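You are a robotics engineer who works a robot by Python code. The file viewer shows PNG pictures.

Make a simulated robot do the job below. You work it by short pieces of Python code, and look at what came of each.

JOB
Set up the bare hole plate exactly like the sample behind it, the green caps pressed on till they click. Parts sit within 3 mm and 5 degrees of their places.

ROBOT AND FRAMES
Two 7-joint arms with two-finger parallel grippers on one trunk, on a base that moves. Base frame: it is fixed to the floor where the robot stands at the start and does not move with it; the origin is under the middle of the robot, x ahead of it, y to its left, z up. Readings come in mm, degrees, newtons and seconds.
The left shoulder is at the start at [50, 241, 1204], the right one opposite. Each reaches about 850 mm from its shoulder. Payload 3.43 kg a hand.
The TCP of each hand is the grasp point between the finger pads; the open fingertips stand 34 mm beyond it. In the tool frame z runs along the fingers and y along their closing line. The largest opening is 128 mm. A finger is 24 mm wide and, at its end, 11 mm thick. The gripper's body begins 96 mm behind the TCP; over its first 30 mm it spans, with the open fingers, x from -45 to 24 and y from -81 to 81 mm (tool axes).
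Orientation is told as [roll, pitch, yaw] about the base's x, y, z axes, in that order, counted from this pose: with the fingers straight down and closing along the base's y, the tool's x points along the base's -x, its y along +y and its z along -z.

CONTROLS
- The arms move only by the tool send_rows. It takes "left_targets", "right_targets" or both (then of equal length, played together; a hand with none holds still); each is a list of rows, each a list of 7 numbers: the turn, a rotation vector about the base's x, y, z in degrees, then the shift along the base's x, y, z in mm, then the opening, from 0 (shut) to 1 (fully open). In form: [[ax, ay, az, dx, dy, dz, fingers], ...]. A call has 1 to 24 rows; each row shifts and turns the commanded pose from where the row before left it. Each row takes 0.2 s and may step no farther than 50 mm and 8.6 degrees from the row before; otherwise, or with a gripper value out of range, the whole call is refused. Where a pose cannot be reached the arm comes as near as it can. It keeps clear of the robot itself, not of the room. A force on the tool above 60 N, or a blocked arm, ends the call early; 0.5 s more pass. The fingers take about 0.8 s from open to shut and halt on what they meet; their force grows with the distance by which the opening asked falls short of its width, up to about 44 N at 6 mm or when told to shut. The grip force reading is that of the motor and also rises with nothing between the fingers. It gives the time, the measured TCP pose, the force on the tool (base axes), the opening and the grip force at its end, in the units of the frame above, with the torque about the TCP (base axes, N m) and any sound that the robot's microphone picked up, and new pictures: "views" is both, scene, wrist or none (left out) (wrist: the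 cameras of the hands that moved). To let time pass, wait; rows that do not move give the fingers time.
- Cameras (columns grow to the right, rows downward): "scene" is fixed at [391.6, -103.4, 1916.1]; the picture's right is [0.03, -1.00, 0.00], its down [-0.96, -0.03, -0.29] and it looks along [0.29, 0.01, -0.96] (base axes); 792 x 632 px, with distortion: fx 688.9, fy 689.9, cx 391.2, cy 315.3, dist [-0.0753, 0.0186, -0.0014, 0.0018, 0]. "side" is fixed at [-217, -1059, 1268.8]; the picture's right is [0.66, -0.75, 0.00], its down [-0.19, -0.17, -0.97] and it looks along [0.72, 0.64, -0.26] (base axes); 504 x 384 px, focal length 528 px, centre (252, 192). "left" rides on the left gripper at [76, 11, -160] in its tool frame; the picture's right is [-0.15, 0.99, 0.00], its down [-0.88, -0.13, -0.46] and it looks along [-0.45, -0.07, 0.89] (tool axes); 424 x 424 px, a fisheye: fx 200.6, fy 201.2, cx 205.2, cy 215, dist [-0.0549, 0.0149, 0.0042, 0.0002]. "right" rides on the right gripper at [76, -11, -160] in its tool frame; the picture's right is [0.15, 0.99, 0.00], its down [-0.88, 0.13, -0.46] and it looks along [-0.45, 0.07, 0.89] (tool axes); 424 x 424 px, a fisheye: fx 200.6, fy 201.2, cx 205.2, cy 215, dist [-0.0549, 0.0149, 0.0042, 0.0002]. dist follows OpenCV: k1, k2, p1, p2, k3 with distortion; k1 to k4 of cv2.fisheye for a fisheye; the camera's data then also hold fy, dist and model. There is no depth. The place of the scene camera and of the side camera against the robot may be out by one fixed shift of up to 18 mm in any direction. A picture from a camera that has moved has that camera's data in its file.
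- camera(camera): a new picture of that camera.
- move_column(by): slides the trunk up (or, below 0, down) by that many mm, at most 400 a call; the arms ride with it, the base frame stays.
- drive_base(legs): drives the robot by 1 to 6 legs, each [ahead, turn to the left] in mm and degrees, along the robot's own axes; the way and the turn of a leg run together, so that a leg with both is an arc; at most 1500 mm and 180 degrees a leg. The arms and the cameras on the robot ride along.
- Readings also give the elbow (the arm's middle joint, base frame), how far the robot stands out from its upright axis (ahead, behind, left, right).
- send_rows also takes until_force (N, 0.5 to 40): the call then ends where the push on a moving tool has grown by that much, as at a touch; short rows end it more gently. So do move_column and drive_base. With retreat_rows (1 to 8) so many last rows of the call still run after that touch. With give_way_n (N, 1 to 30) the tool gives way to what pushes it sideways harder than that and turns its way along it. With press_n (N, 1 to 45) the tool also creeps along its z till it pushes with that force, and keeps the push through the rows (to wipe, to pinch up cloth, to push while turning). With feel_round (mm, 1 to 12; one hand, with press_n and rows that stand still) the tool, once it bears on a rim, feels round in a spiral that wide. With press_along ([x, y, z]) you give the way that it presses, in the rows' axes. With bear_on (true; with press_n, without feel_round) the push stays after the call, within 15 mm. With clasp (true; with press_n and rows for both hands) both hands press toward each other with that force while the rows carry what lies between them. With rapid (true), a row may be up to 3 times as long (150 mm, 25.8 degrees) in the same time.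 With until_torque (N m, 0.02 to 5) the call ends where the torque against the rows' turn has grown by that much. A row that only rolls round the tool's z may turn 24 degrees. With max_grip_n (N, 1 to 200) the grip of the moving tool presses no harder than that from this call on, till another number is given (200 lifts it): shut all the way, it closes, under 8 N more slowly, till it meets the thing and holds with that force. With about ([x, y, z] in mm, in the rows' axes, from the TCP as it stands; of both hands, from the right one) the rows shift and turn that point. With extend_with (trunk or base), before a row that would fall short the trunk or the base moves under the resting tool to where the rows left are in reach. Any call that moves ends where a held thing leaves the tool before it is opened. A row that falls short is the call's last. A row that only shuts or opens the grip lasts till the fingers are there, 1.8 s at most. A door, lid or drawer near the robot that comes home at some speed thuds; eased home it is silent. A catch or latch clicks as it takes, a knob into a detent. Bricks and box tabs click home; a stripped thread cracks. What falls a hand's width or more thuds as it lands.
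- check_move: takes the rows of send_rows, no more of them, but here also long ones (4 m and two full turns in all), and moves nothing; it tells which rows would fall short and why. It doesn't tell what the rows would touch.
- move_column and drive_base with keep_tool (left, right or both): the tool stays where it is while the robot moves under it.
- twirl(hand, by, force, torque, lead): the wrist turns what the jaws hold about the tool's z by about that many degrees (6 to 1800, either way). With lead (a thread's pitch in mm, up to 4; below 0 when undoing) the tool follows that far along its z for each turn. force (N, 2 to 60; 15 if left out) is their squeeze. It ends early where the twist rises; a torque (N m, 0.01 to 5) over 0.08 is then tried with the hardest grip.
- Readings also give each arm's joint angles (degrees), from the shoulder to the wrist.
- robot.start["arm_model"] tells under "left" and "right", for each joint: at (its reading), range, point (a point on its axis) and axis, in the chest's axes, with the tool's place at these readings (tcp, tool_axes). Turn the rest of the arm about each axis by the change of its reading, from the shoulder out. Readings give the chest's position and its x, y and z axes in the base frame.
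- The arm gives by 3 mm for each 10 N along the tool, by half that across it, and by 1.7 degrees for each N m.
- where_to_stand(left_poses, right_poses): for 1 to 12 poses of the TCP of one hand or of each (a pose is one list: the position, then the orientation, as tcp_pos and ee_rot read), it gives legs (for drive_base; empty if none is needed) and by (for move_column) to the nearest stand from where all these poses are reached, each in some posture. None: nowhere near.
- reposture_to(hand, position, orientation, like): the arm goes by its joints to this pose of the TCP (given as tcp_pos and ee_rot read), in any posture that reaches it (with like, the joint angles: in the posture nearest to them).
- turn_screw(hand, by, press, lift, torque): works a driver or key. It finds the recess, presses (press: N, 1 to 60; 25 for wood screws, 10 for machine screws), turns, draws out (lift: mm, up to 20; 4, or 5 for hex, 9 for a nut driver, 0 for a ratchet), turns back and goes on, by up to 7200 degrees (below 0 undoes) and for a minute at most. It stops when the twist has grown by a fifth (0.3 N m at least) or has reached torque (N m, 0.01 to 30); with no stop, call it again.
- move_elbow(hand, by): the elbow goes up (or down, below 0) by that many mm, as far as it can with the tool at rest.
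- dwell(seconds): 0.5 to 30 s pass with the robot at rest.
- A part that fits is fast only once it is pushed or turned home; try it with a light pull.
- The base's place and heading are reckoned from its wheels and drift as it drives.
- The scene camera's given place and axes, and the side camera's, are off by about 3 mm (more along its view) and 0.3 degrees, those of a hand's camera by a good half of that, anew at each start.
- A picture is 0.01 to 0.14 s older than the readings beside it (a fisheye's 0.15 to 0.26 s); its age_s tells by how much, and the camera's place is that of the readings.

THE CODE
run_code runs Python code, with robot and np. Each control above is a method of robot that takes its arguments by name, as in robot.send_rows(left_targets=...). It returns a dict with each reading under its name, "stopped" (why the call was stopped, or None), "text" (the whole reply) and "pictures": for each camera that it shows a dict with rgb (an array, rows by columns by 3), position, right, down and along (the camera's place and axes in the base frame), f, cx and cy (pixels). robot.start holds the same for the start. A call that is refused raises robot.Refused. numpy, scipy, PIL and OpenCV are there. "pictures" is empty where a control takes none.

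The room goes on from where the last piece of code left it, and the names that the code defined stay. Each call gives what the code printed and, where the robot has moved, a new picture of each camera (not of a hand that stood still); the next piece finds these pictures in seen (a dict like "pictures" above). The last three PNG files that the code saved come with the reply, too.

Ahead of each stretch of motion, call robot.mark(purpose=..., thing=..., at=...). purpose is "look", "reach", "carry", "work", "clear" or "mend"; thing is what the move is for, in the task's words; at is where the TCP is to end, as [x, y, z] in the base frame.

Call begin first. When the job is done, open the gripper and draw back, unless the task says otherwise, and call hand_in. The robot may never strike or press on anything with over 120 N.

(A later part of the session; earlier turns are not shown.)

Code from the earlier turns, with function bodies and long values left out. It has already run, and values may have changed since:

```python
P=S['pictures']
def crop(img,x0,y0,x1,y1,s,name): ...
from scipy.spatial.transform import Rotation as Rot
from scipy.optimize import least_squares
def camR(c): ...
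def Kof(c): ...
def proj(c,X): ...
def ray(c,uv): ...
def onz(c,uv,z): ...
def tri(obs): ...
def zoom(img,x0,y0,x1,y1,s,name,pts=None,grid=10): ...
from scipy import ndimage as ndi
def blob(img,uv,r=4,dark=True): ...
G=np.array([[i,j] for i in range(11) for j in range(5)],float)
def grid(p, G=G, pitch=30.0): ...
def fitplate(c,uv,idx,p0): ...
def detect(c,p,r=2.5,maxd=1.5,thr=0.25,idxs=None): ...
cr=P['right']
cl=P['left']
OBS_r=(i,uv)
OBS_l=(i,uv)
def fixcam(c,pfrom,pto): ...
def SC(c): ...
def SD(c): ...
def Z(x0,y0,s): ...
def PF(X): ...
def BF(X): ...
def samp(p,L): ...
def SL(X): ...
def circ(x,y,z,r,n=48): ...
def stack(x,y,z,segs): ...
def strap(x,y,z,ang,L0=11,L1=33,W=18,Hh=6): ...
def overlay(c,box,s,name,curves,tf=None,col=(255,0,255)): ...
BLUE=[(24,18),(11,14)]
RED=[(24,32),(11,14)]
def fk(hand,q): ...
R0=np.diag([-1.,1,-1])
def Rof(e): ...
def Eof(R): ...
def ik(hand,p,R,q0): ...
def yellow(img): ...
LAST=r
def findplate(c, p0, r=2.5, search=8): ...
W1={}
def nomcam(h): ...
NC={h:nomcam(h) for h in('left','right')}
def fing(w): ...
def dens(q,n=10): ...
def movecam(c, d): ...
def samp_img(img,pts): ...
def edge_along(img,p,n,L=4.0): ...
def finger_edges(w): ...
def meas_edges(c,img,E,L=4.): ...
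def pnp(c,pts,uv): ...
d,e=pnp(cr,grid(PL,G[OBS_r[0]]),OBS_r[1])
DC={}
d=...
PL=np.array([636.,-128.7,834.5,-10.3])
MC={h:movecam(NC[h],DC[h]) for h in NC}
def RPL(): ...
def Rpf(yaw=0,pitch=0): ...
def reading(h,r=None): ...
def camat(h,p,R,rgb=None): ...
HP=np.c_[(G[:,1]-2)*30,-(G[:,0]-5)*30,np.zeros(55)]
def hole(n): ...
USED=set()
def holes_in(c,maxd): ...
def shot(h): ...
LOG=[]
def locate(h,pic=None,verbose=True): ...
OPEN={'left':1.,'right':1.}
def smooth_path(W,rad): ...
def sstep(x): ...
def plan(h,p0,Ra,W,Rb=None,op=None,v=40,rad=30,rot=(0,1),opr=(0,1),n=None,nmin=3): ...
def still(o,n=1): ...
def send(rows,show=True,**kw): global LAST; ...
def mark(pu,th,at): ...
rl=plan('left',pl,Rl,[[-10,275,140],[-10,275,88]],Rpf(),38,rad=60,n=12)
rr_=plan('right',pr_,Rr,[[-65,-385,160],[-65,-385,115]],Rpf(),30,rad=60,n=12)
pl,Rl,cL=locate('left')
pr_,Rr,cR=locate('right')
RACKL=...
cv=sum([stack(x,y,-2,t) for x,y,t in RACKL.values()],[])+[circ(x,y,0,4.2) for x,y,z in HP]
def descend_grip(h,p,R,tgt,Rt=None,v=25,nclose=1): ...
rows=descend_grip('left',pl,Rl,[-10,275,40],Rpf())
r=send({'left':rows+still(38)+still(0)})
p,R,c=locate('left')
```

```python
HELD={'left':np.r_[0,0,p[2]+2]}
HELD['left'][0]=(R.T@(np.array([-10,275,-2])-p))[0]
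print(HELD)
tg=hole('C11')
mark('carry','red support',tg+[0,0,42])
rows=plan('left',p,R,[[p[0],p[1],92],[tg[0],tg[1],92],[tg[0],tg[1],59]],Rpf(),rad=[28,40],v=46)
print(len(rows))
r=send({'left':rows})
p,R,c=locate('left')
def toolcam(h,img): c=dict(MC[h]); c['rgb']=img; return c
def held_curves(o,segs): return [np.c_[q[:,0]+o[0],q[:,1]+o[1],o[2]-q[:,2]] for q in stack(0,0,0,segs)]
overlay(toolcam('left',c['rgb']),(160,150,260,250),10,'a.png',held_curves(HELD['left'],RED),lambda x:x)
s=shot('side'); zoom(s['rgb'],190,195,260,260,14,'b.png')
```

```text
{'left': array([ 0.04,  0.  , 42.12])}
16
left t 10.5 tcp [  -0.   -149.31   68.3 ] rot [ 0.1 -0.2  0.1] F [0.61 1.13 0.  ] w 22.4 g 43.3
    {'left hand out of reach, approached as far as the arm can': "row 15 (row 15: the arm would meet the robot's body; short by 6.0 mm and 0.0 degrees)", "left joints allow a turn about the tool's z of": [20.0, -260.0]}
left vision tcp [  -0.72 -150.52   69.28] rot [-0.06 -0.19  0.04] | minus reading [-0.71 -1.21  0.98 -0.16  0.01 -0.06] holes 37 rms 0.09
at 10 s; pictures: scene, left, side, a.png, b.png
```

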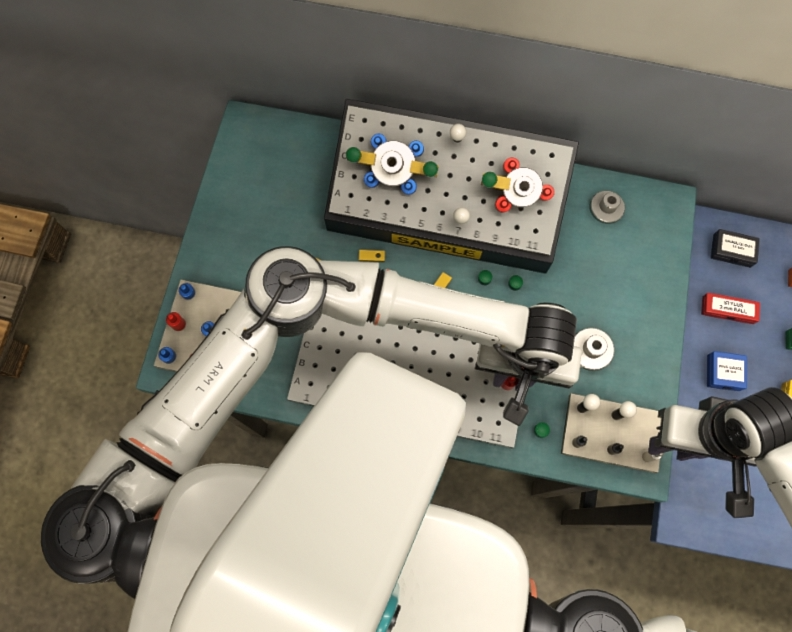

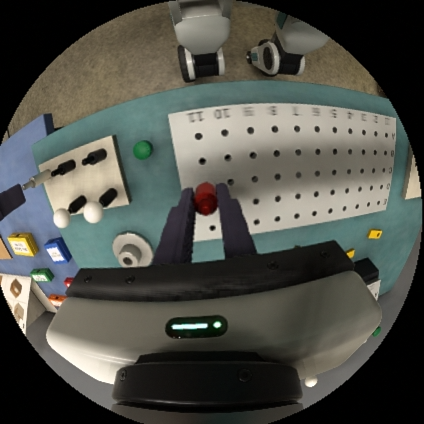

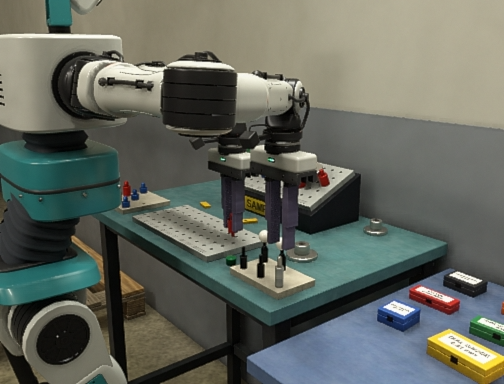

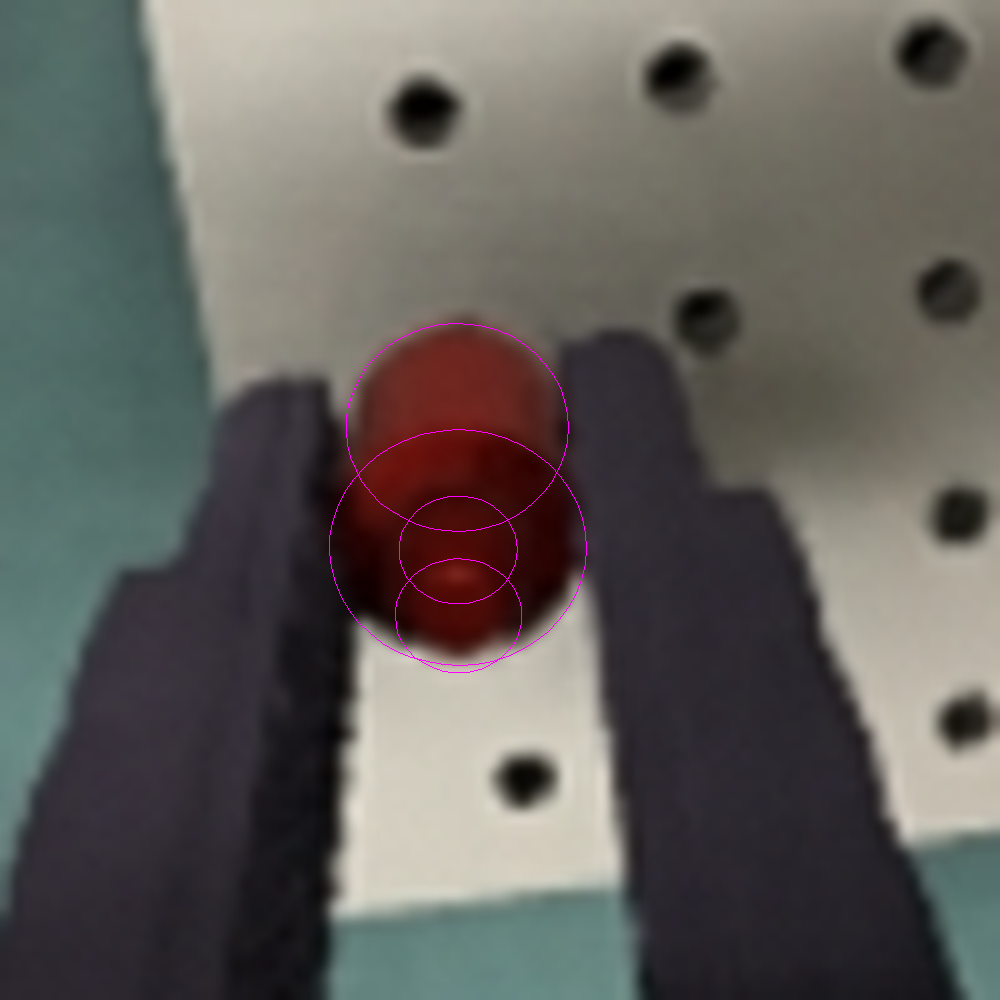

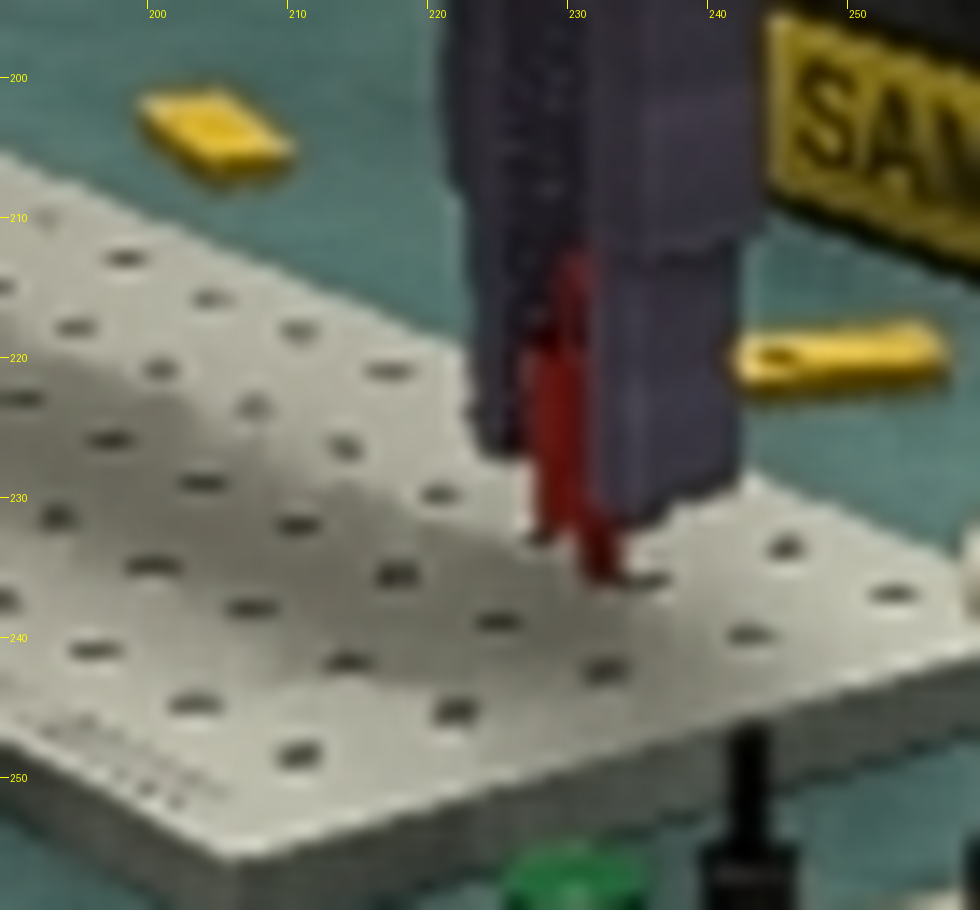

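```python
print(r['left_joint angles'],r['left_elbow'],r['chest position'])
rows=plan('left',p,R,[[0,-150,41]],Rpf(),v=10)
print(robot.check_move(left_targets=rows)['text'])
def hole_edge(img,c,X,b,rad=4.1):
    g=img.astype(float).mean(2)
    t=np.linspace(0,2*np.pi,24,endpoint=False); q=proj(c,X)[0]
    e=proj(c,np.c_[X[0]+rad*np.cos(t),X[1]+rad*np.sin(t),np.full(24,X[2])])-q
    L=np.linalg.norm(e,axis=1); n=e/L[:,None]
    if L.min()<2.3: return b
    s=np.arange(-1.8,1.81,.1)
    for it in range(2):
        pts=b+e[:,None,:]+s[None,:,None]*n[:,None,:]
        v=ndi.map_coordinates(g,[pts[...,1],pts[...,0]],order=3,prefilter=True,mode='nearest')
        dv=np.clip(np.gradient(v,axis=1),0,None); w=np.clip(dv-0.4*dv.max(1)[:,None],0,None)+1e-9
        off=(w*s).sum(1)/w.sum(1)
        sol=np.linalg.lstsq(np.c_[n,np.ones(24)],off,rcond=None)[0]; b=b+sol[:2]
    return b
_holes_in=holes_in
def holes_in(c,maxd):
    i,uv=_holes_in(c,maxd)
    if maxd<2 and len(i):
        out=[]
        for k,b in zip(i,uv):
            x0,y0=int(b[0])-12,int(b[1])-12; cc=dict(c); cc['cx']=c['cx']-x0; cc['cy']=c['cy']-y0
            if x0<0 or y0<0: out.append(b); continue
            out.append(hole_edge(c['rgb'][y0:y0+25,x0:x0+25],cc,HP[k],b-[x0,y0])+[x0,y0])
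        uv=np.array(out)
    return i,uv
p,R,c=locate('left')
overlay(c,(170,105,330,245),8,'a.png',[circ(x,y,0,4.2) for x,y,z in HP],lambda x:x)
```

```text
[87.0, -17.8, -98.8, 71.3, -90.3, 81.8, -90.8] [639.7, 22.0, 1184.2] [282.0, -46.8, 1201.7]
every row is in reach
left vision tcp [  -0.73 -150.63   69.08] rot [-0.01 -0.21  0.05] | minus reading [-0.72 -1.32  0.78 -0.11 -0.01 -0.05] holes 37 rms 0.08
at 10 s; pictures: scene, side, a.png
```

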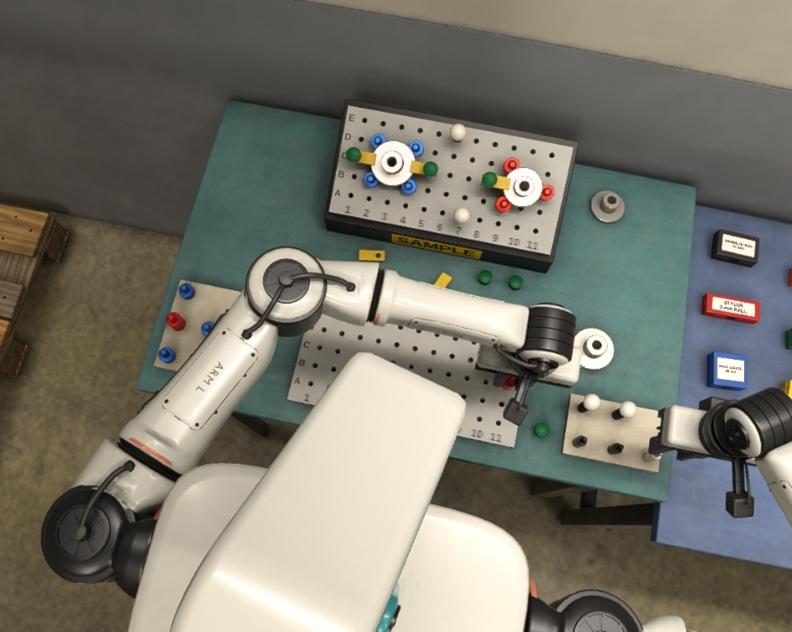

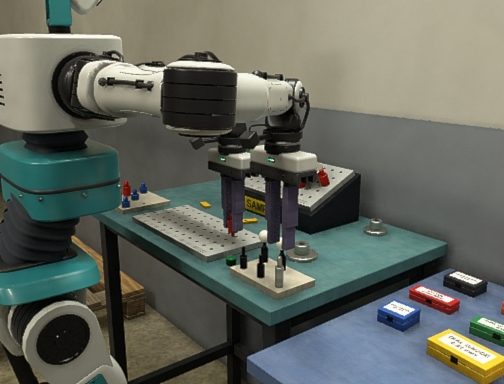

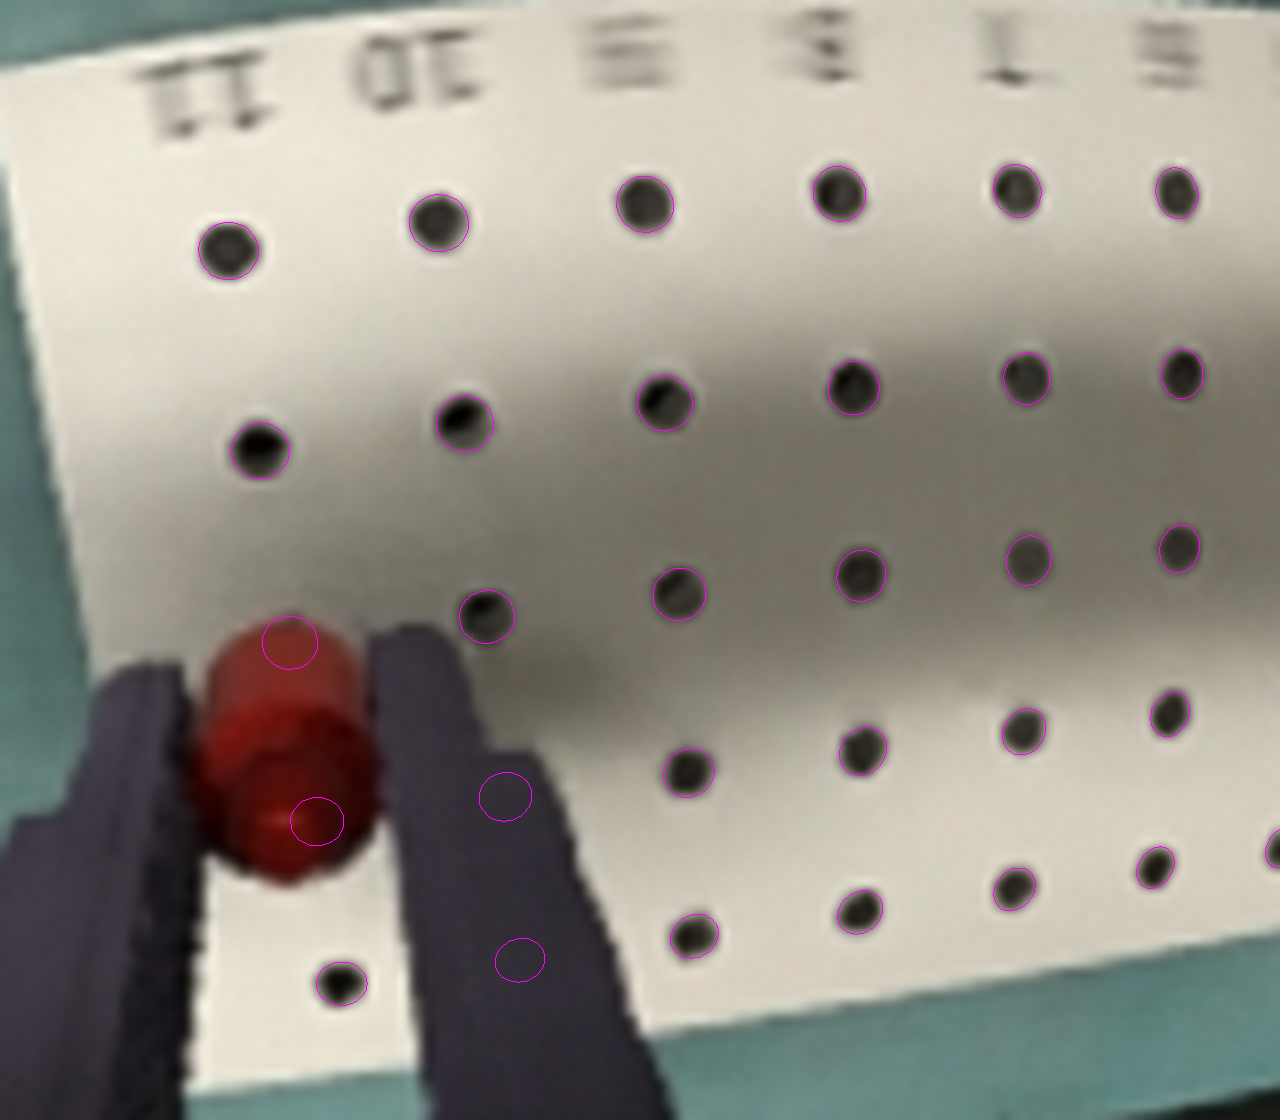

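```python
def want(h,tgt,Rt,dz=0): return np.array(tgt,float)+[0,0,dz]-Rt@HELD[h]
w=want('left',tg,Rpf(),15.5)
rows=plan('left',p,R,[w],Rpf(),v=6)
r=send({'left':rows},until_force=5)
p,R,c=locate('left'); print('base of part',p+R@HELD['left'],r['left_joint angles'])
```

```text
left t 11.5 tcp [   1.23 -148.27   58.8 ] rot [ 0.2 -0.2  0.2] F [ 1.59  0.19 -0.9 ] w 22.4 g 44.1
    {"left joints allow a turn about the tool's z of": [80.0, -260.0]}
left vision tcp [  -0.23 -148.54   57.03] rot [-0.05 -0.24  0.09] | minus reading [-1.46 -0.27 -1.77 -0.25 -0.04 -0.11] holes 35 rms 0.08
base of part [  -0.1  -148.57   14.9 ] [85.9, -17.8, -99.8, 70.8, -91.0, 80.8, -91.0]
at 12 s; pictures: scene, left, side
```

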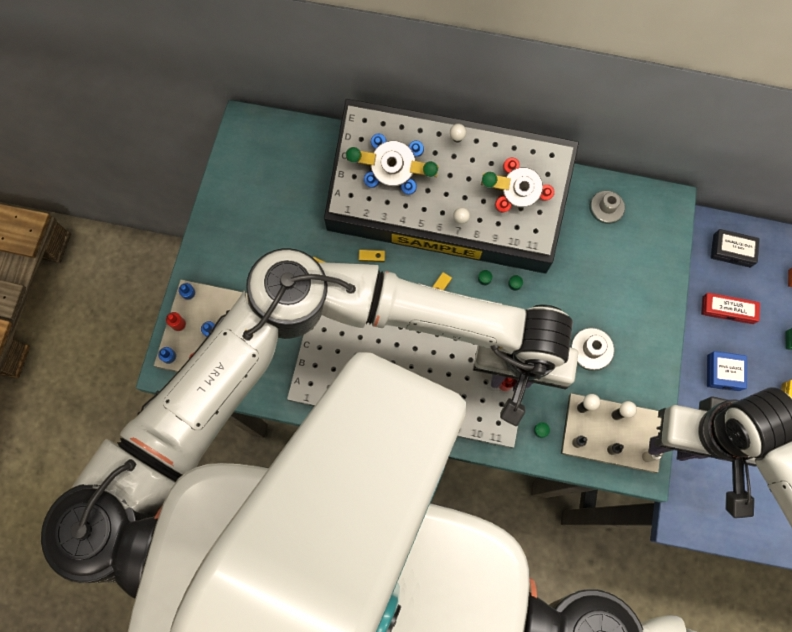

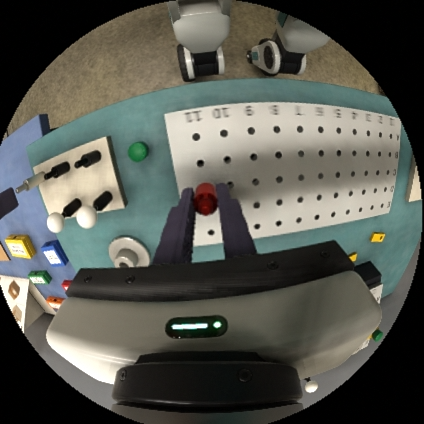

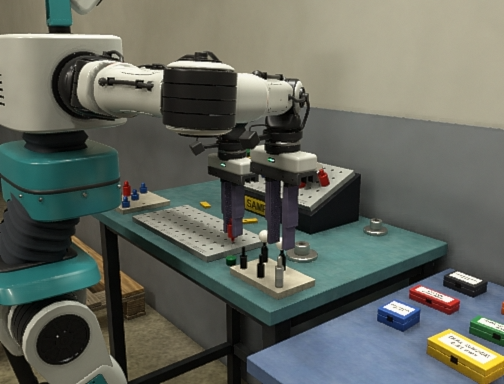

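```python
def insert_rows(h,p,R,w,zs,Rt=None):
    # lateral correction in the first rows, then straight down by the steps zs
    d=w-p; M=RPL(); rv=np.zeros(3) if Rt is None else np.degrees(Rot.from_matrix(Rt@R.T).as_rotvec())
    rows=[]
    for k,z in enumerate(zs):
        f=(0.7,0.3)[k] if k<2 else 0
        rows.append(list(M@rv*f)+list(M@np.array([d[0]*f,d[1]*f,-z]))+[OPEN[h]])
    return rows
w=want('left',tg,R)
mark('work','red support',w)
D=p[2]-w[2]+0.8
rows=insert_rows('left',p,R,w,[0.5,1.0]+list(np.full(4,(D-1.5)/4)))
r=send({'left':rows},until_force=8)
p,R,c=locate('left'); print('base of part',p+R@HELD['left'],r['left_joint angles'])
```

```text
left t 12.7 tcp [  -0.07 -148.4    52.2 ] rot [ 0.1 -0.1  0. ] F [-0.81 -0.55  1.6 ] w 22.4 g 44.3
    {'left hand out of reach, approached as far as the arm can': "row 4 (row 4: the arm would meet the robot's body; short by 3.0 mm and 0.0 degrees)", "left joints allow a turn about the tool's z of": [10.0, -150.0]}
left vision tcp [  -1.   -149.5    52.21] rot [-0.09 -0.26  0.06] | minus reading [-0.94 -1.1   0.01 -0.19 -0.16  0.06] holes 38 rms 0.08
base of part [  -0.85 -149.57   10.09] [81.9, -17.6, -97.1, 70.3, -95.9, 83.1, -91.3]
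at 13 s; pictures: scene, left, side
```

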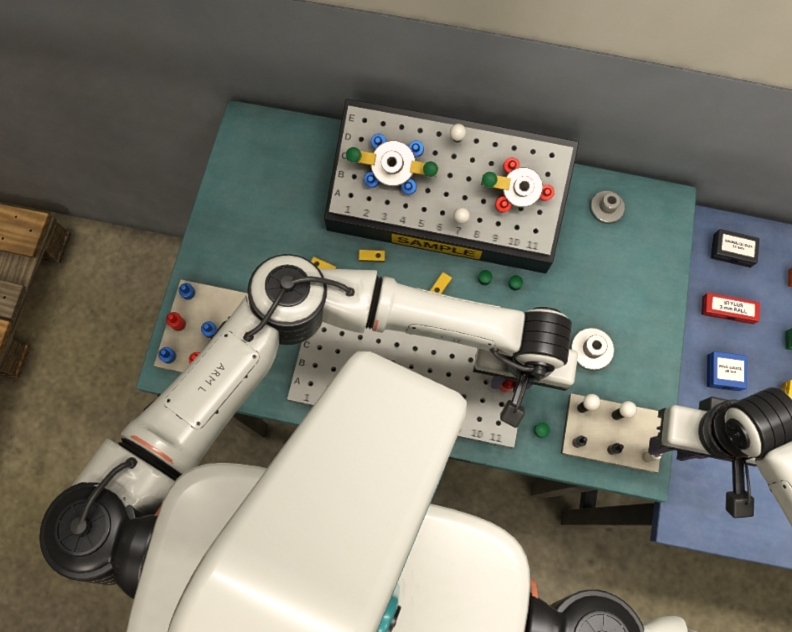

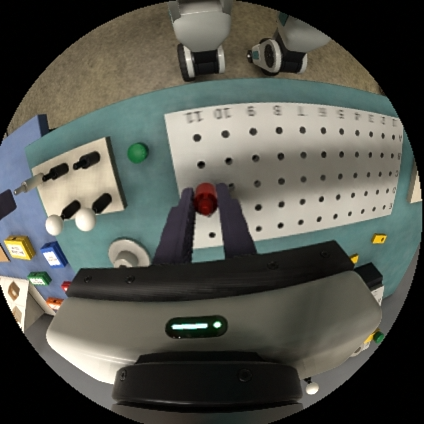

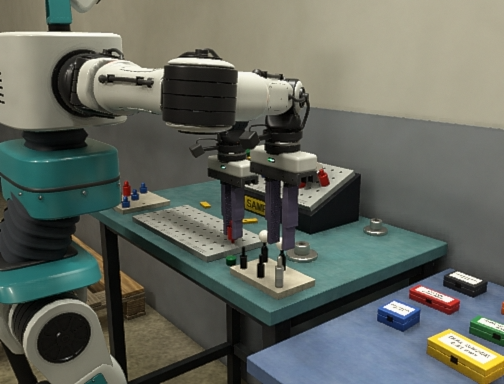

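```python
r=robot.move_column(by=-10.6,until_force=12); LAST=r
print({k:r[k] for k in('stopped','left_tcp_pos','left_contact_force','chest position','left_joint angles')})
p,R,c=locate('left'); print('base of part',p+R@HELD['left'])
s=shot('side'); zoom(s['rgb'],200,205,260,260,14,'b.png')
overlay(toolcam('left',c['rgb']),(160,150,260,250),10,'a.png',held_curves(HELD['left'],RED),lambda x:x)
```

```text
{'stopped': None, 'left_tcp_pos': [610.5, -275.7, 876.8], 'left_contact_force': [-0.4, -0.7, 1.1], 'chest position': [282.4, -45.2, 1191.4], 'left_joint angles': [81.8, -17.6, -96.5, 70.3, -96.1, 83.8, -91.3]}
left vision tcp [  -0.46 -149.92   41.67] rot [-0.07 -0.25  0.05] | minus reading [-1.66 -0.73 -0.63 -0.17 -0.15  0.04] holes 37 rms 0.08
base of part [  -0.32 -149.97   -0.45]
at 14 s; pictures: scene, right, left, side, b.png, a.png
```

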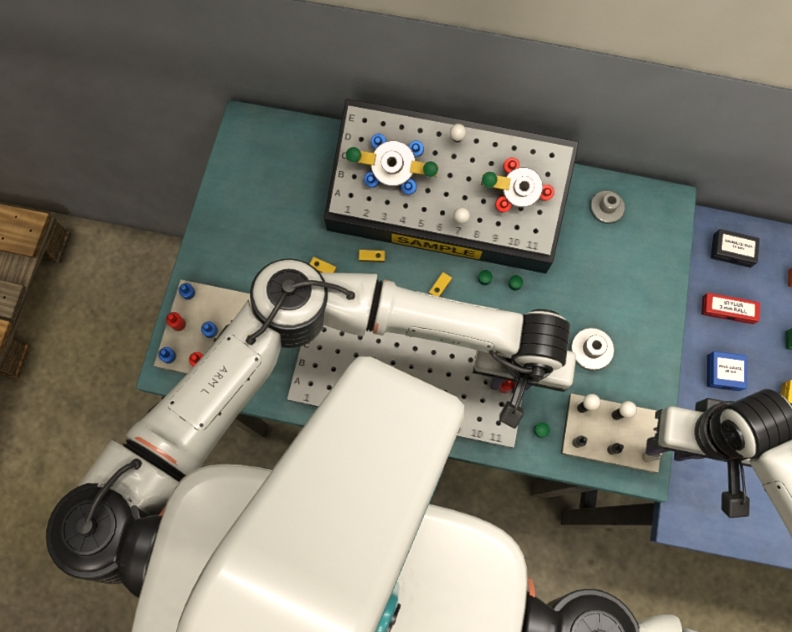

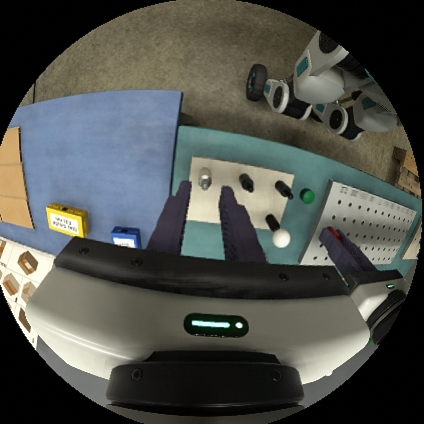

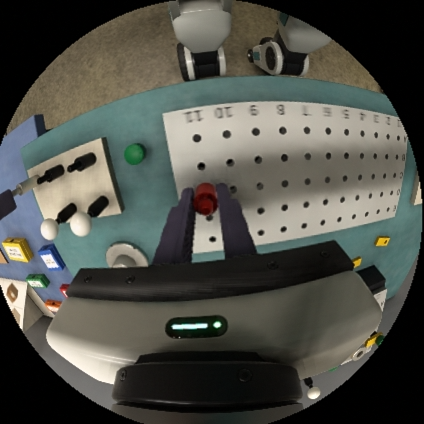

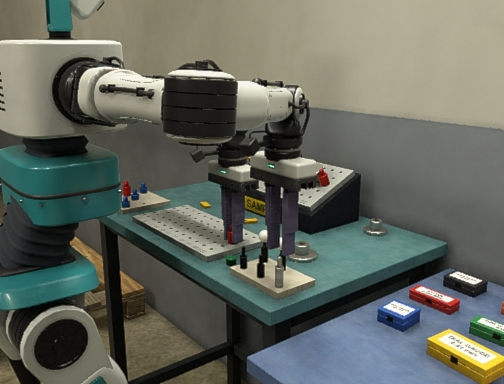

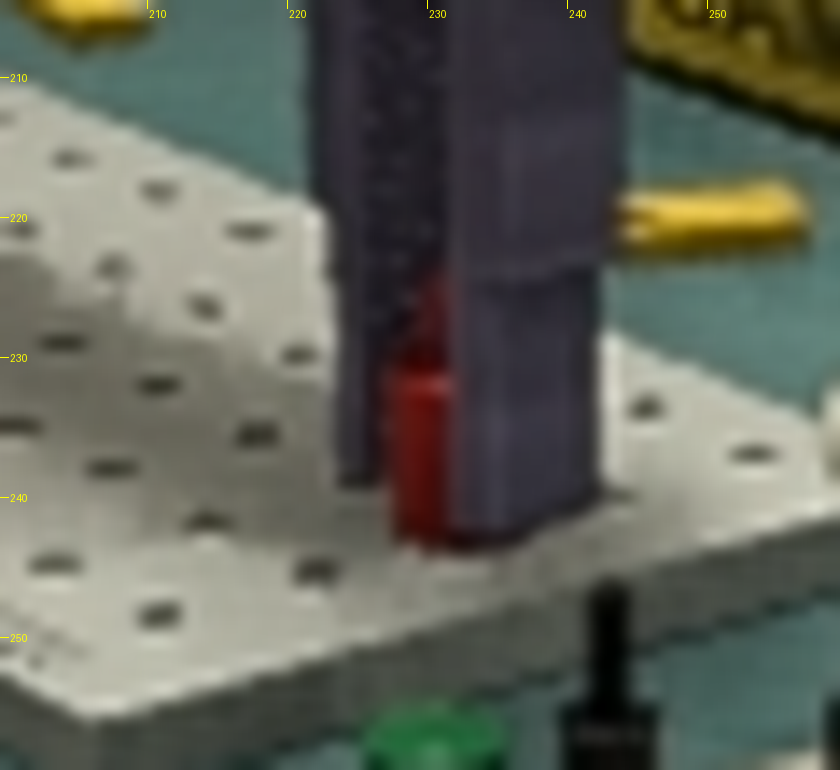

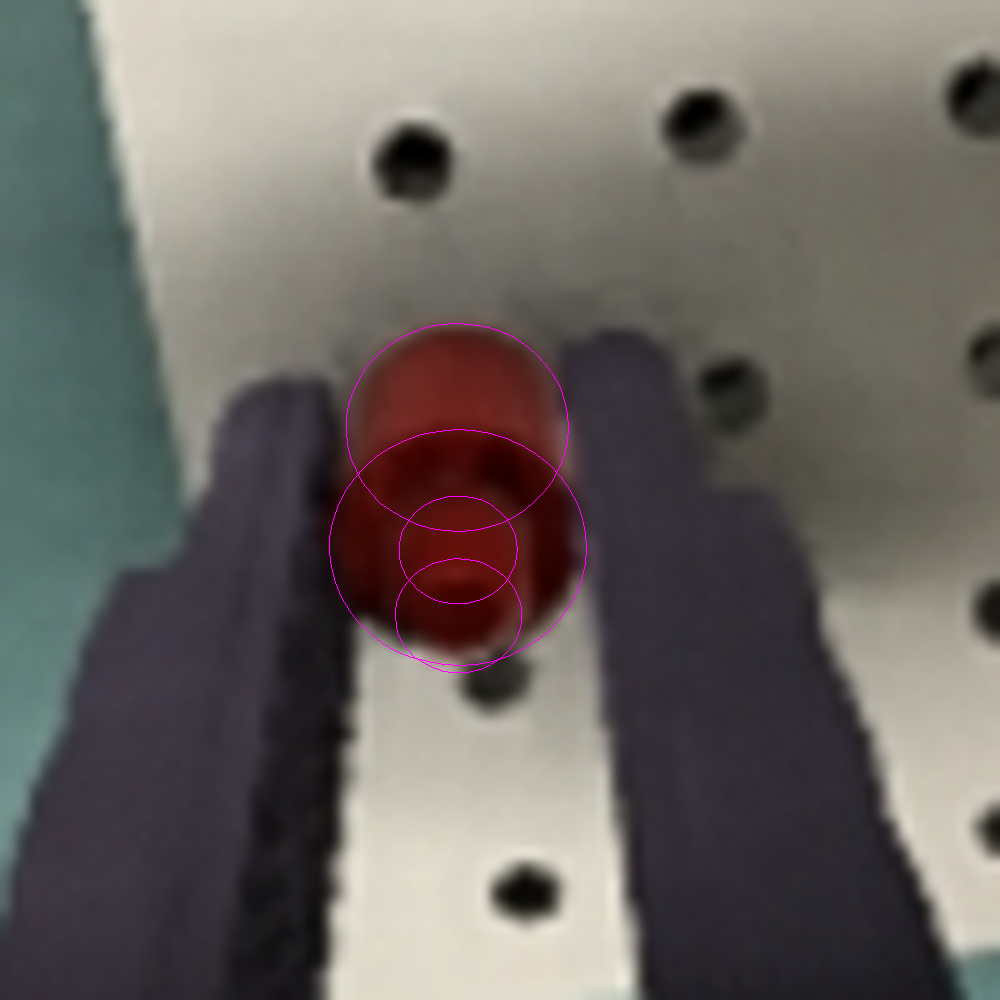

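```python
def used(n): USED.add(int((int(n[1:])-1)*5+'ABCDE'.index(n[0])))
used('C11')
def send_long(h,rows,**kw):
    for k in range(0,len(rows),24): r=send({h:rows[k:k+24]},**kw)
    return r
def reachable(h,rows):
    t=robot.check_move(**{h+'_targets':[[float(x) for x in q] for q in rows[:24]]})['text']
    if 'every row is in reach' not in t: print('CHECK:',t); return False
    return True
def let_go_to(h,p,R,what,op_rel,zup,nxt,thing,op=None,Rt=None,rad=(25,25),via=None,rot=(0.15,0.9)):
    mark('clear',what,[p[0],p[1],zup])
    OPEN[h]=op_rel/128.
    W=[[p[0],p[1],zup]]+(via or [])+([[nxt[0],nxt[1],max(zup,nxt[2]+12)]] )+[nxt]
    rd=[rad[0]]+[60]*len(via or [])+[rad[1]]
    rows=plan(h,p,R,W,Rpf() if Rt is None else Rt,op or op_rel,rad=rd,v=46,opr=(0.3,0.8),rot=rot)
    send({h:still(op_rel,2)},show=False)
    mark('reach',thing,nxt)
    send_long(h,rows)
    return locate(h)
p,R,c=let_go_to('left',p,R,'red support',38,105,[-65,330,88],'red support')
del RACKL['r12']
cv=sum([stack(x,y,-2,t) for x,y,t in RACKL.values()],[])
overlay(c,(120,140,300,280),7,'a.png',cv,lambda x:x)
```

```text
{"left joints allow a turn about the tool's z of": [10.0, -150.0]}
left t 18.8 tcp [-65.75 330.47  88.8 ] rot [0.2 0.3 0.1] F [ 0.21  0.55 -0.1 ] w 38.4 g 0.0
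    {"left joints allow a turn about the tool's z of": [40.0, -290.0]}
left vision tcp [-66.05 331.34  88.02] rot [0.12 0.25 0.03] | minus reading [-0.3   0.87 -0.78 -0.08 -0.05 -0.07] holes 48 rms 0.08
at 19 s; pictures: scene, left, side, a.png
```

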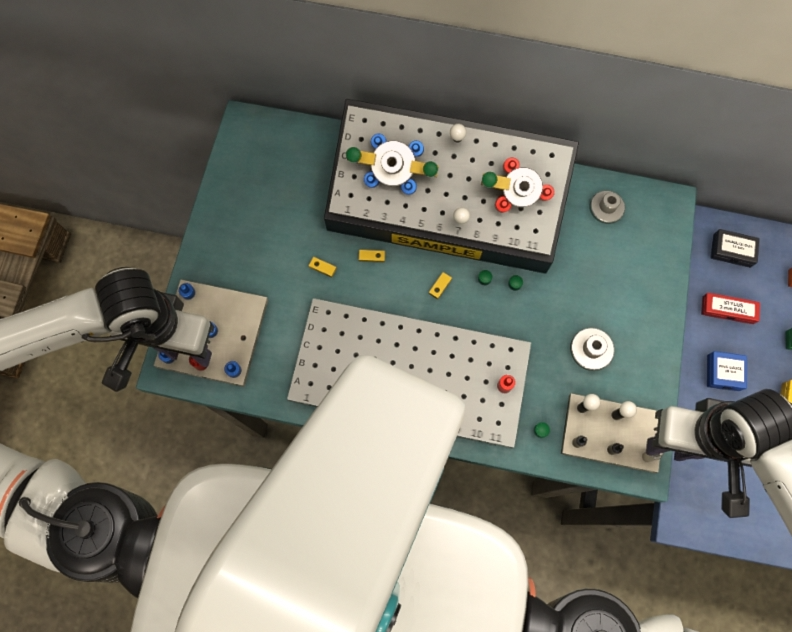

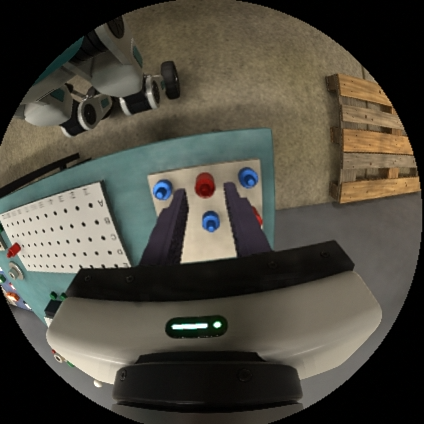

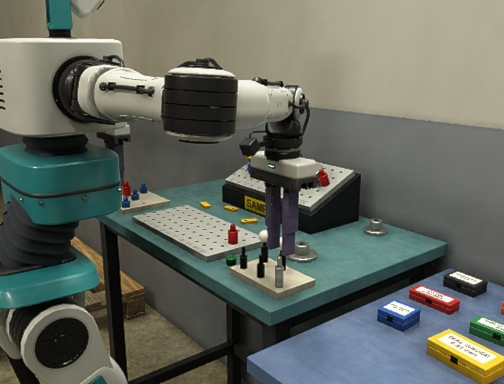

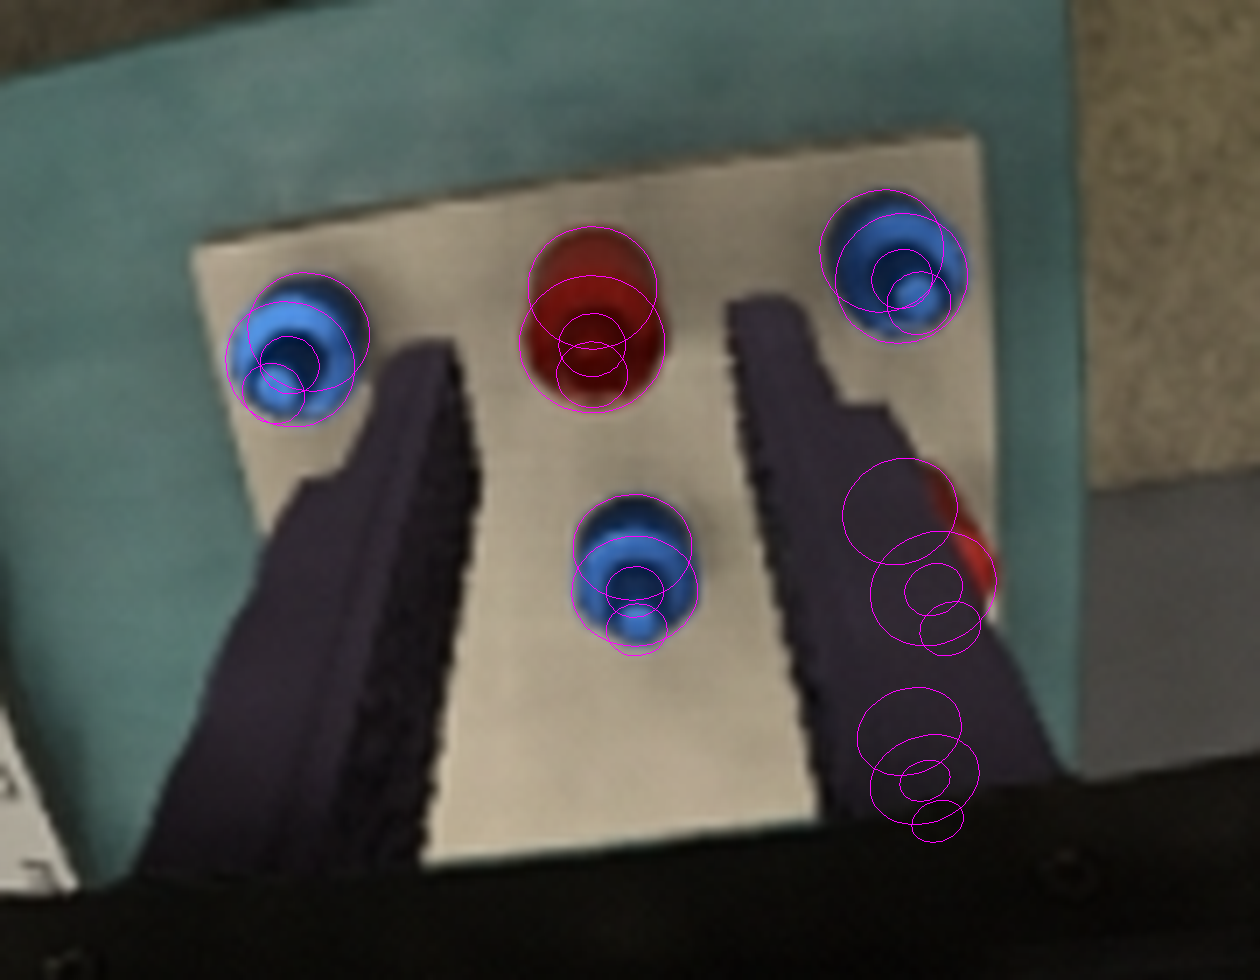

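```python
def send(rows,show=True,**kw):
    global LAST
    r=robot.send_rows(**{h+'_targets':[[float(x) for x in q] for q in v] for h,v in rows.items()},**kw); LAST=r
    for h,v in rows.items():
        OPEN[h]=v[-1][6]
        if show:
            p,R=reading(h); print(h,'t',r['time_s'],'tcp',p,'rot',Eof(R),'F',RPL().T@np.array(r[h+'_contact_force']),'w',r[h+'_gripper_width'],'g',r[h+'_grip_force'])
    ex={k:v for k,v in r.items() if not k.startswith(('left_','right_','chest','robot x','stands','trunk','text','pictures','time_s')) and 'joints allow' not in k and v is not None}
    if ex: print('   ',ex)
    return r
def pick_peg(h,p,R,xy,ztcp,thing,zbase=-2,Rt=None):
    t=[xy[0],xy[1],ztcp]; mark('reach',thing,t)
    rows=descend_grip(h,p,R,t,Rpf() if Rt is None else Rt); o=OPEN[h]*128
    send({h:rows+still(o)+still(0)})
    p,R,c=locate(h); o=R.T@(np.array([xy[0],xy[1],zbase])-p); print('part in tool',o); o[1]=0; HELD[h]=o
    return p,R,c
def carry_peg(h,p,R,name,thing,zup,hover=16,rad=(28,30),via=None):
    tg=hole(name); w=want(h,tg,Rpf(),hover); mark('carry',thing,want(h,tg,Rpf()))
    rows=plan(h,p,R,[[p[0],p[1],zup]]+(via or [])+[[w[0],w[1],zup],w],Rpf(),rad=[rad[0]]+[60]*len(via or [])+[rad[1]],v=46)
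    if not reachable(h,rows): raise RuntimeError('reach')
    send_long(h,rows); p,R,c=locate(h); print('base of part',p+R@HELD[h]-tg); return p,R,c
def seat_peg(h,p,R,name,thing,F=8,over=1.2):
    tg=hole(name); w=want(h,tg,R); mark('work',thing,w); D=p[2]-w[2]+over
    send({h:insert_rows(h,p,R,w,[0.6,1.4]+list(np.full(4,(D-2)/4)))},until_force=F)
    p,R,c=locate(h); b=p+R@HELD[h]-tg; print('SEATED? base of part',b); return p,R,c,b
p,R,c=pick_peg('left',p,R,(-65,330),40,'red support')
assert 20<LAST['left_gripper_width']<25
p,R,c=carry_peg('left',p,R,'B9','red support',105)
p,R,c,b=seat_peg('left',p,R,'B9','red support')
overlay(toolcam('left',c['rgb']),(160,150,260,250),8,'a.png',held_curves(HELD['left'],RED),lambda x:x)
```

```text
left t 20.5 tcp [-63.68 329.73  40.5 ] rot [0.2 0.4 0.1] F [ 0.18  0.13 -0.4 ] w 22.3 g 44.3
left vision tcp [-64.78 329.72  39.81] rot [0.23 0.27 0.14] | minus reading [-1.1  -0.01 -0.69  0.03 -0.13  0.04] holes 36 rms 0.07
part in tool [ 0.02  0.12 41.81]
left t 24.4 tcp [-27.14 -89.49  58.2 ] rot [-0.2 -0.3  0.1] F [0.89 0.16 0.5 ] w 22.3 g 43.7
left vision tcp [-29.03 -89.8   57.06] rot [-0.37 -0.4   0.08] | minus reading [-1.89 -0.3  -1.14 -0.17 -0.1  -0.02] holes 24 rms 0.06
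base of part [ 1.25 -0.07 15.26]
left t 25.9 tcp [-29.01 -90.34  42.5 ] rot [-0.1 -0.5  0.1] F [ 2.34 -0.59 -0.9 ] w 22.3 g 44.2
left vision tcp [-30.49 -90.25  43.18] rot [-0.36 -0.64  0.08] | minus reading [-1.47  0.09  0.68 -0.26 -0.15 -0.02] holes 19 rms 0.06
SEATED? base of part [-0.04 -0.51  1.38]
at 26 s; pictures: scene, left, side, a.png
```

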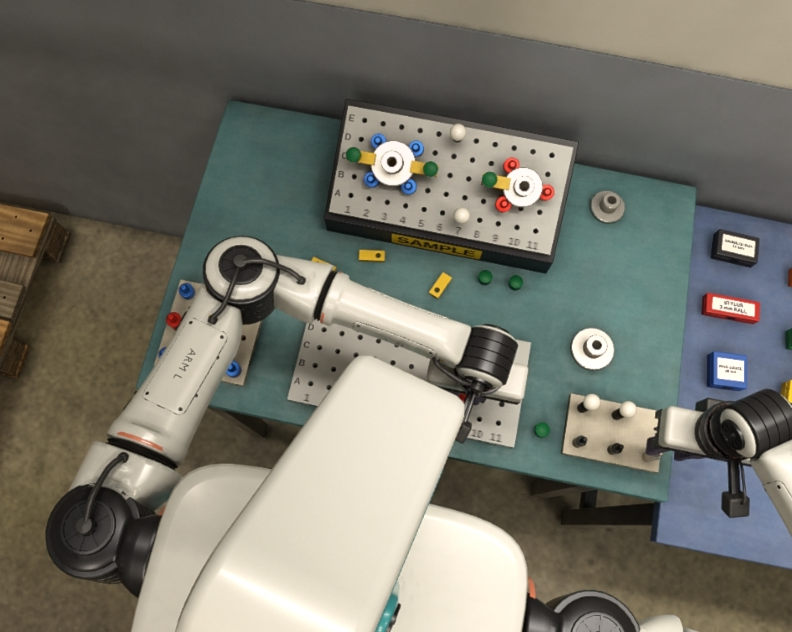

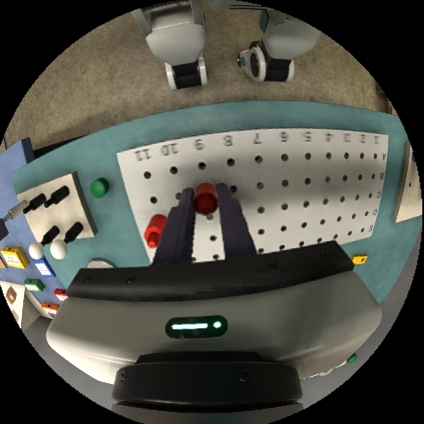

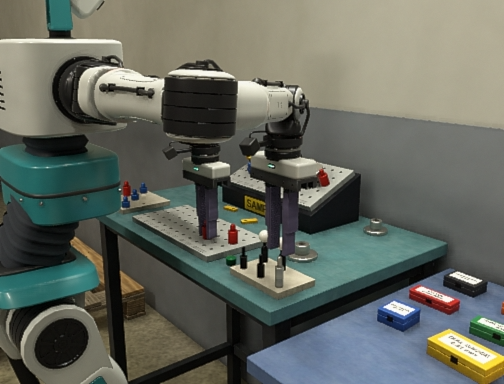

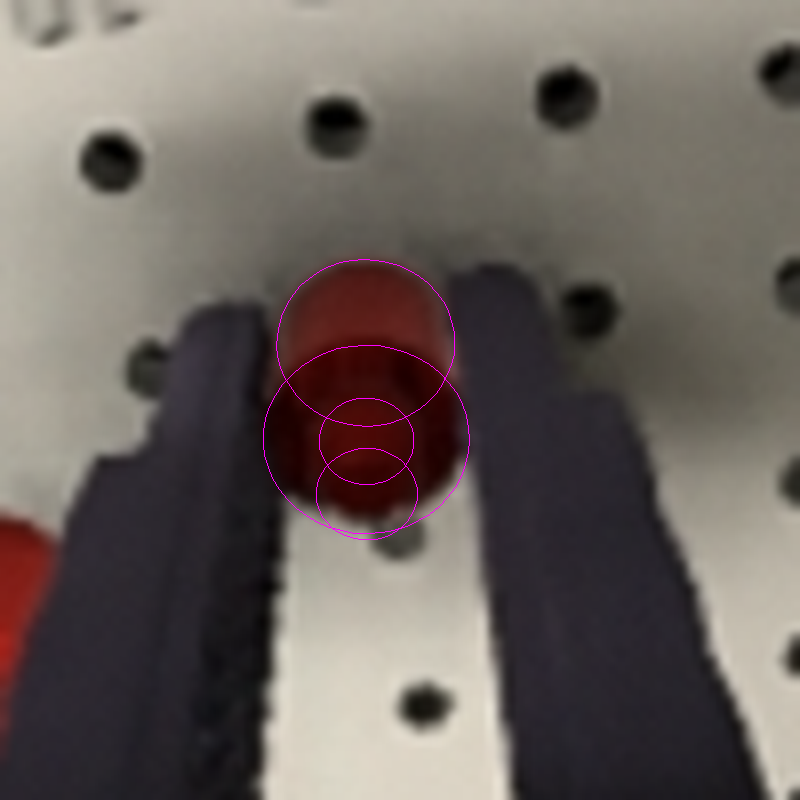

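```python
pic=shot('left'); print(pic['age_s'],PF(pic['position']))
p,R,c=locate('left',pic); print(p+R@HELD['left']-hole('B9'))
print(PF(LOG[-2][3]['position']),LOG[-2][3]['age_s'],PF(seen['left']['position']))
p_,R_,c_=locate('left',seen['left'])
```

```text
0.19 [-106.08  -79.04  199.5 ]
left vision tcp [-30.47 -90.25  43.17] rot [-0.36 -0.64  0.08] | minus reading [-1.46  0.09  0.67 -0.26 -0.14 -0.02] holes 19 rms 0.06
[-0.02 -0.51  1.37]
[-106.08  -79.04  199.5 ] 0.19 [-106.08  -79.04  199.5 ]
left vision tcp [-30.48 -90.25  43.18] rot [-0.36 -0.65  0.08] | minus reading [-1.46  0.09  0.68 -0.26 -0.15 -0.02] holes 19 rms 0.06
at 26 s; pictures: none, as the robot has not moved
```

```python
def given_tcp(h,pic):
    Rc=camR(pic).T; Rn=camR(NC[h]).T; Rt=Rc@Rn.T; return PF(pic['position']-Rt@NC[h]['position']),RPL().T@Rt
for h,p0,R0_,pic,i,uv,p_,R_ in LOG:
    g,Rg=given_tcp(h,pic)
    print(h,len(i),'vis',p_,'read-vis',p0-p_,'given-vis',g-p_,'rot r',Eof(R0_)-Eof(R_),'g',Eof(Rg)-Eof(R_))
overlay(c,(110,120,390,270),5,'a.png',[circ(x,y,0,4.2) for x,y,z in HP[LOG[-1][4]]],lambda x:x)
```

```text
left 54 vis [ 48.04 175.09 281.48] read-vis [ 0.81  0.17 -0.48] given-vis [ 0.59  0.15 -0.46] rot r [ 0.07 -0.01  0.04] g [ 0.07 -0.05 -0.09]
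right 54 vis [  24.21 -184.42  245.95] read-vis [ 5.16 -1.22 -2.35] given-vis [ 3.67 -0.14 -2.56] rot r [ 0.19  0.18 -0.07] g [ 0.17  0.11 -0.13]
left 54 vis [ -9.2  275.47  88.1 ] read-vis [ 0.42 -0.1  -1.  ] given-vis [ 0.32  0.63 -0.21] rot r [ 0.13  0.14 -0.08] g [ 0.06 -0.02 -0.2 ]
right 47 vis [ -62.56 -384.59  114.46] read-vis [ 2.35  0.03 -0.76] given-vis [ 2.14 -0.19 -1.32] rot r [ 0.12 -0.14 -0.25] g [ 0.08 -0.07 -0.12]
left 45 vis [ -9.91 274.66  40.12] read-vis [ 1.13  0.71 -0.72] given-vis [ 0.92 -0.16  0.58] rot r [ 0.08 -0.07 -0.03] g [ 0.09 -0.   -0.08]
left 37 vis [  -0.72 -150.52   69.28] read-vis [ 0.71  1.21 -0.98] given-vis [ 0.86 -0.23 -0.53] rot r [ 0.16 -0.01  0.06] g [ 0.17  0.14 -0.05]
left 37 vis [  -0.73 -150.63   69.08] read-vis [ 0.72  1.32 -0.78] given-vis [ 0.88 -0.13 -0.34] rot r [0.11 0.01 0.05] g [ 0.11  0.16 -0.05]
left 35 vis [  -0.23 -148.54   57.03] read-vis [1.46 0.27 1.77] given-vis [0.26 0.32 0.37] rot r [0.25 0.04 0.11] g [ 0.28  0.21 -0.06]
left 38 vis [  -1.   -149.5    52.21] read-vis [ 0.94  1.1  -0.01] given-vis [ 0.94 -0.82 -0.59] rot r [ 0.19  0.16 -0.06] g [ 0.14  0.24 -0.14]
left 37 vis [  -0.46 -149.92   41.67] read-vis [1.66 0.73 0.63] given-vis [ 1.36 -1.02  1.03] rot r [ 0.17  0.15 -0.05] g [ 0.17  0.16 -0.12]
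left 48 vis [-66.05 331.34  88.02] read-vis [ 0.3  -0.87  0.78] given-vis [ 0.74 -0.81  0.28] rot r [0.08 0.05 0.07] g [ 0.22  0.   -0.1 ]
left 36 vis [-64.78 329.72  39.81] read-vis [1.1  0.01 0.69] given-vis [ 0.4  -0.65  0.14] rot r [-0.03  0.13 -0.04] g [ 0.13  0.09 -0.13]
left 24 vis [-29.03 -89.8   57.06] read-vis [1.89 0.3  1.14] given-vis [ 0.09 -0.29 -0.11] rot r [0.17 0.1  0.02] g [ 0.24  0.08 -0.1 ]
left 19 vis [-30.49 -90.25  43.18] read-vis [ 1.47 -0.09 -0.68] given-vis [ 1.86  0.22 -2.99] rot r [0.26 0.14 0.02] g [0.3  0.14 0.06]
left 19 vis [-30.47 -90.25  43.17] read-vis [ 1.46 -0.09 -0.67] given-vis [ 1.84  0.22 -2.98] rot r [0.26 0.14 0.02] g [0.29 0.13 0.06]
left 19 vis [-30.48 -90.25  43.18] read-vis [ 1.46 -0.09 -0.68] given-vis [ 1.84  0.22 -2.99] rot r [0.26 0.15 0.02] g [0.3  0.14 0.06]
at 26 s; pictures: a.png
```

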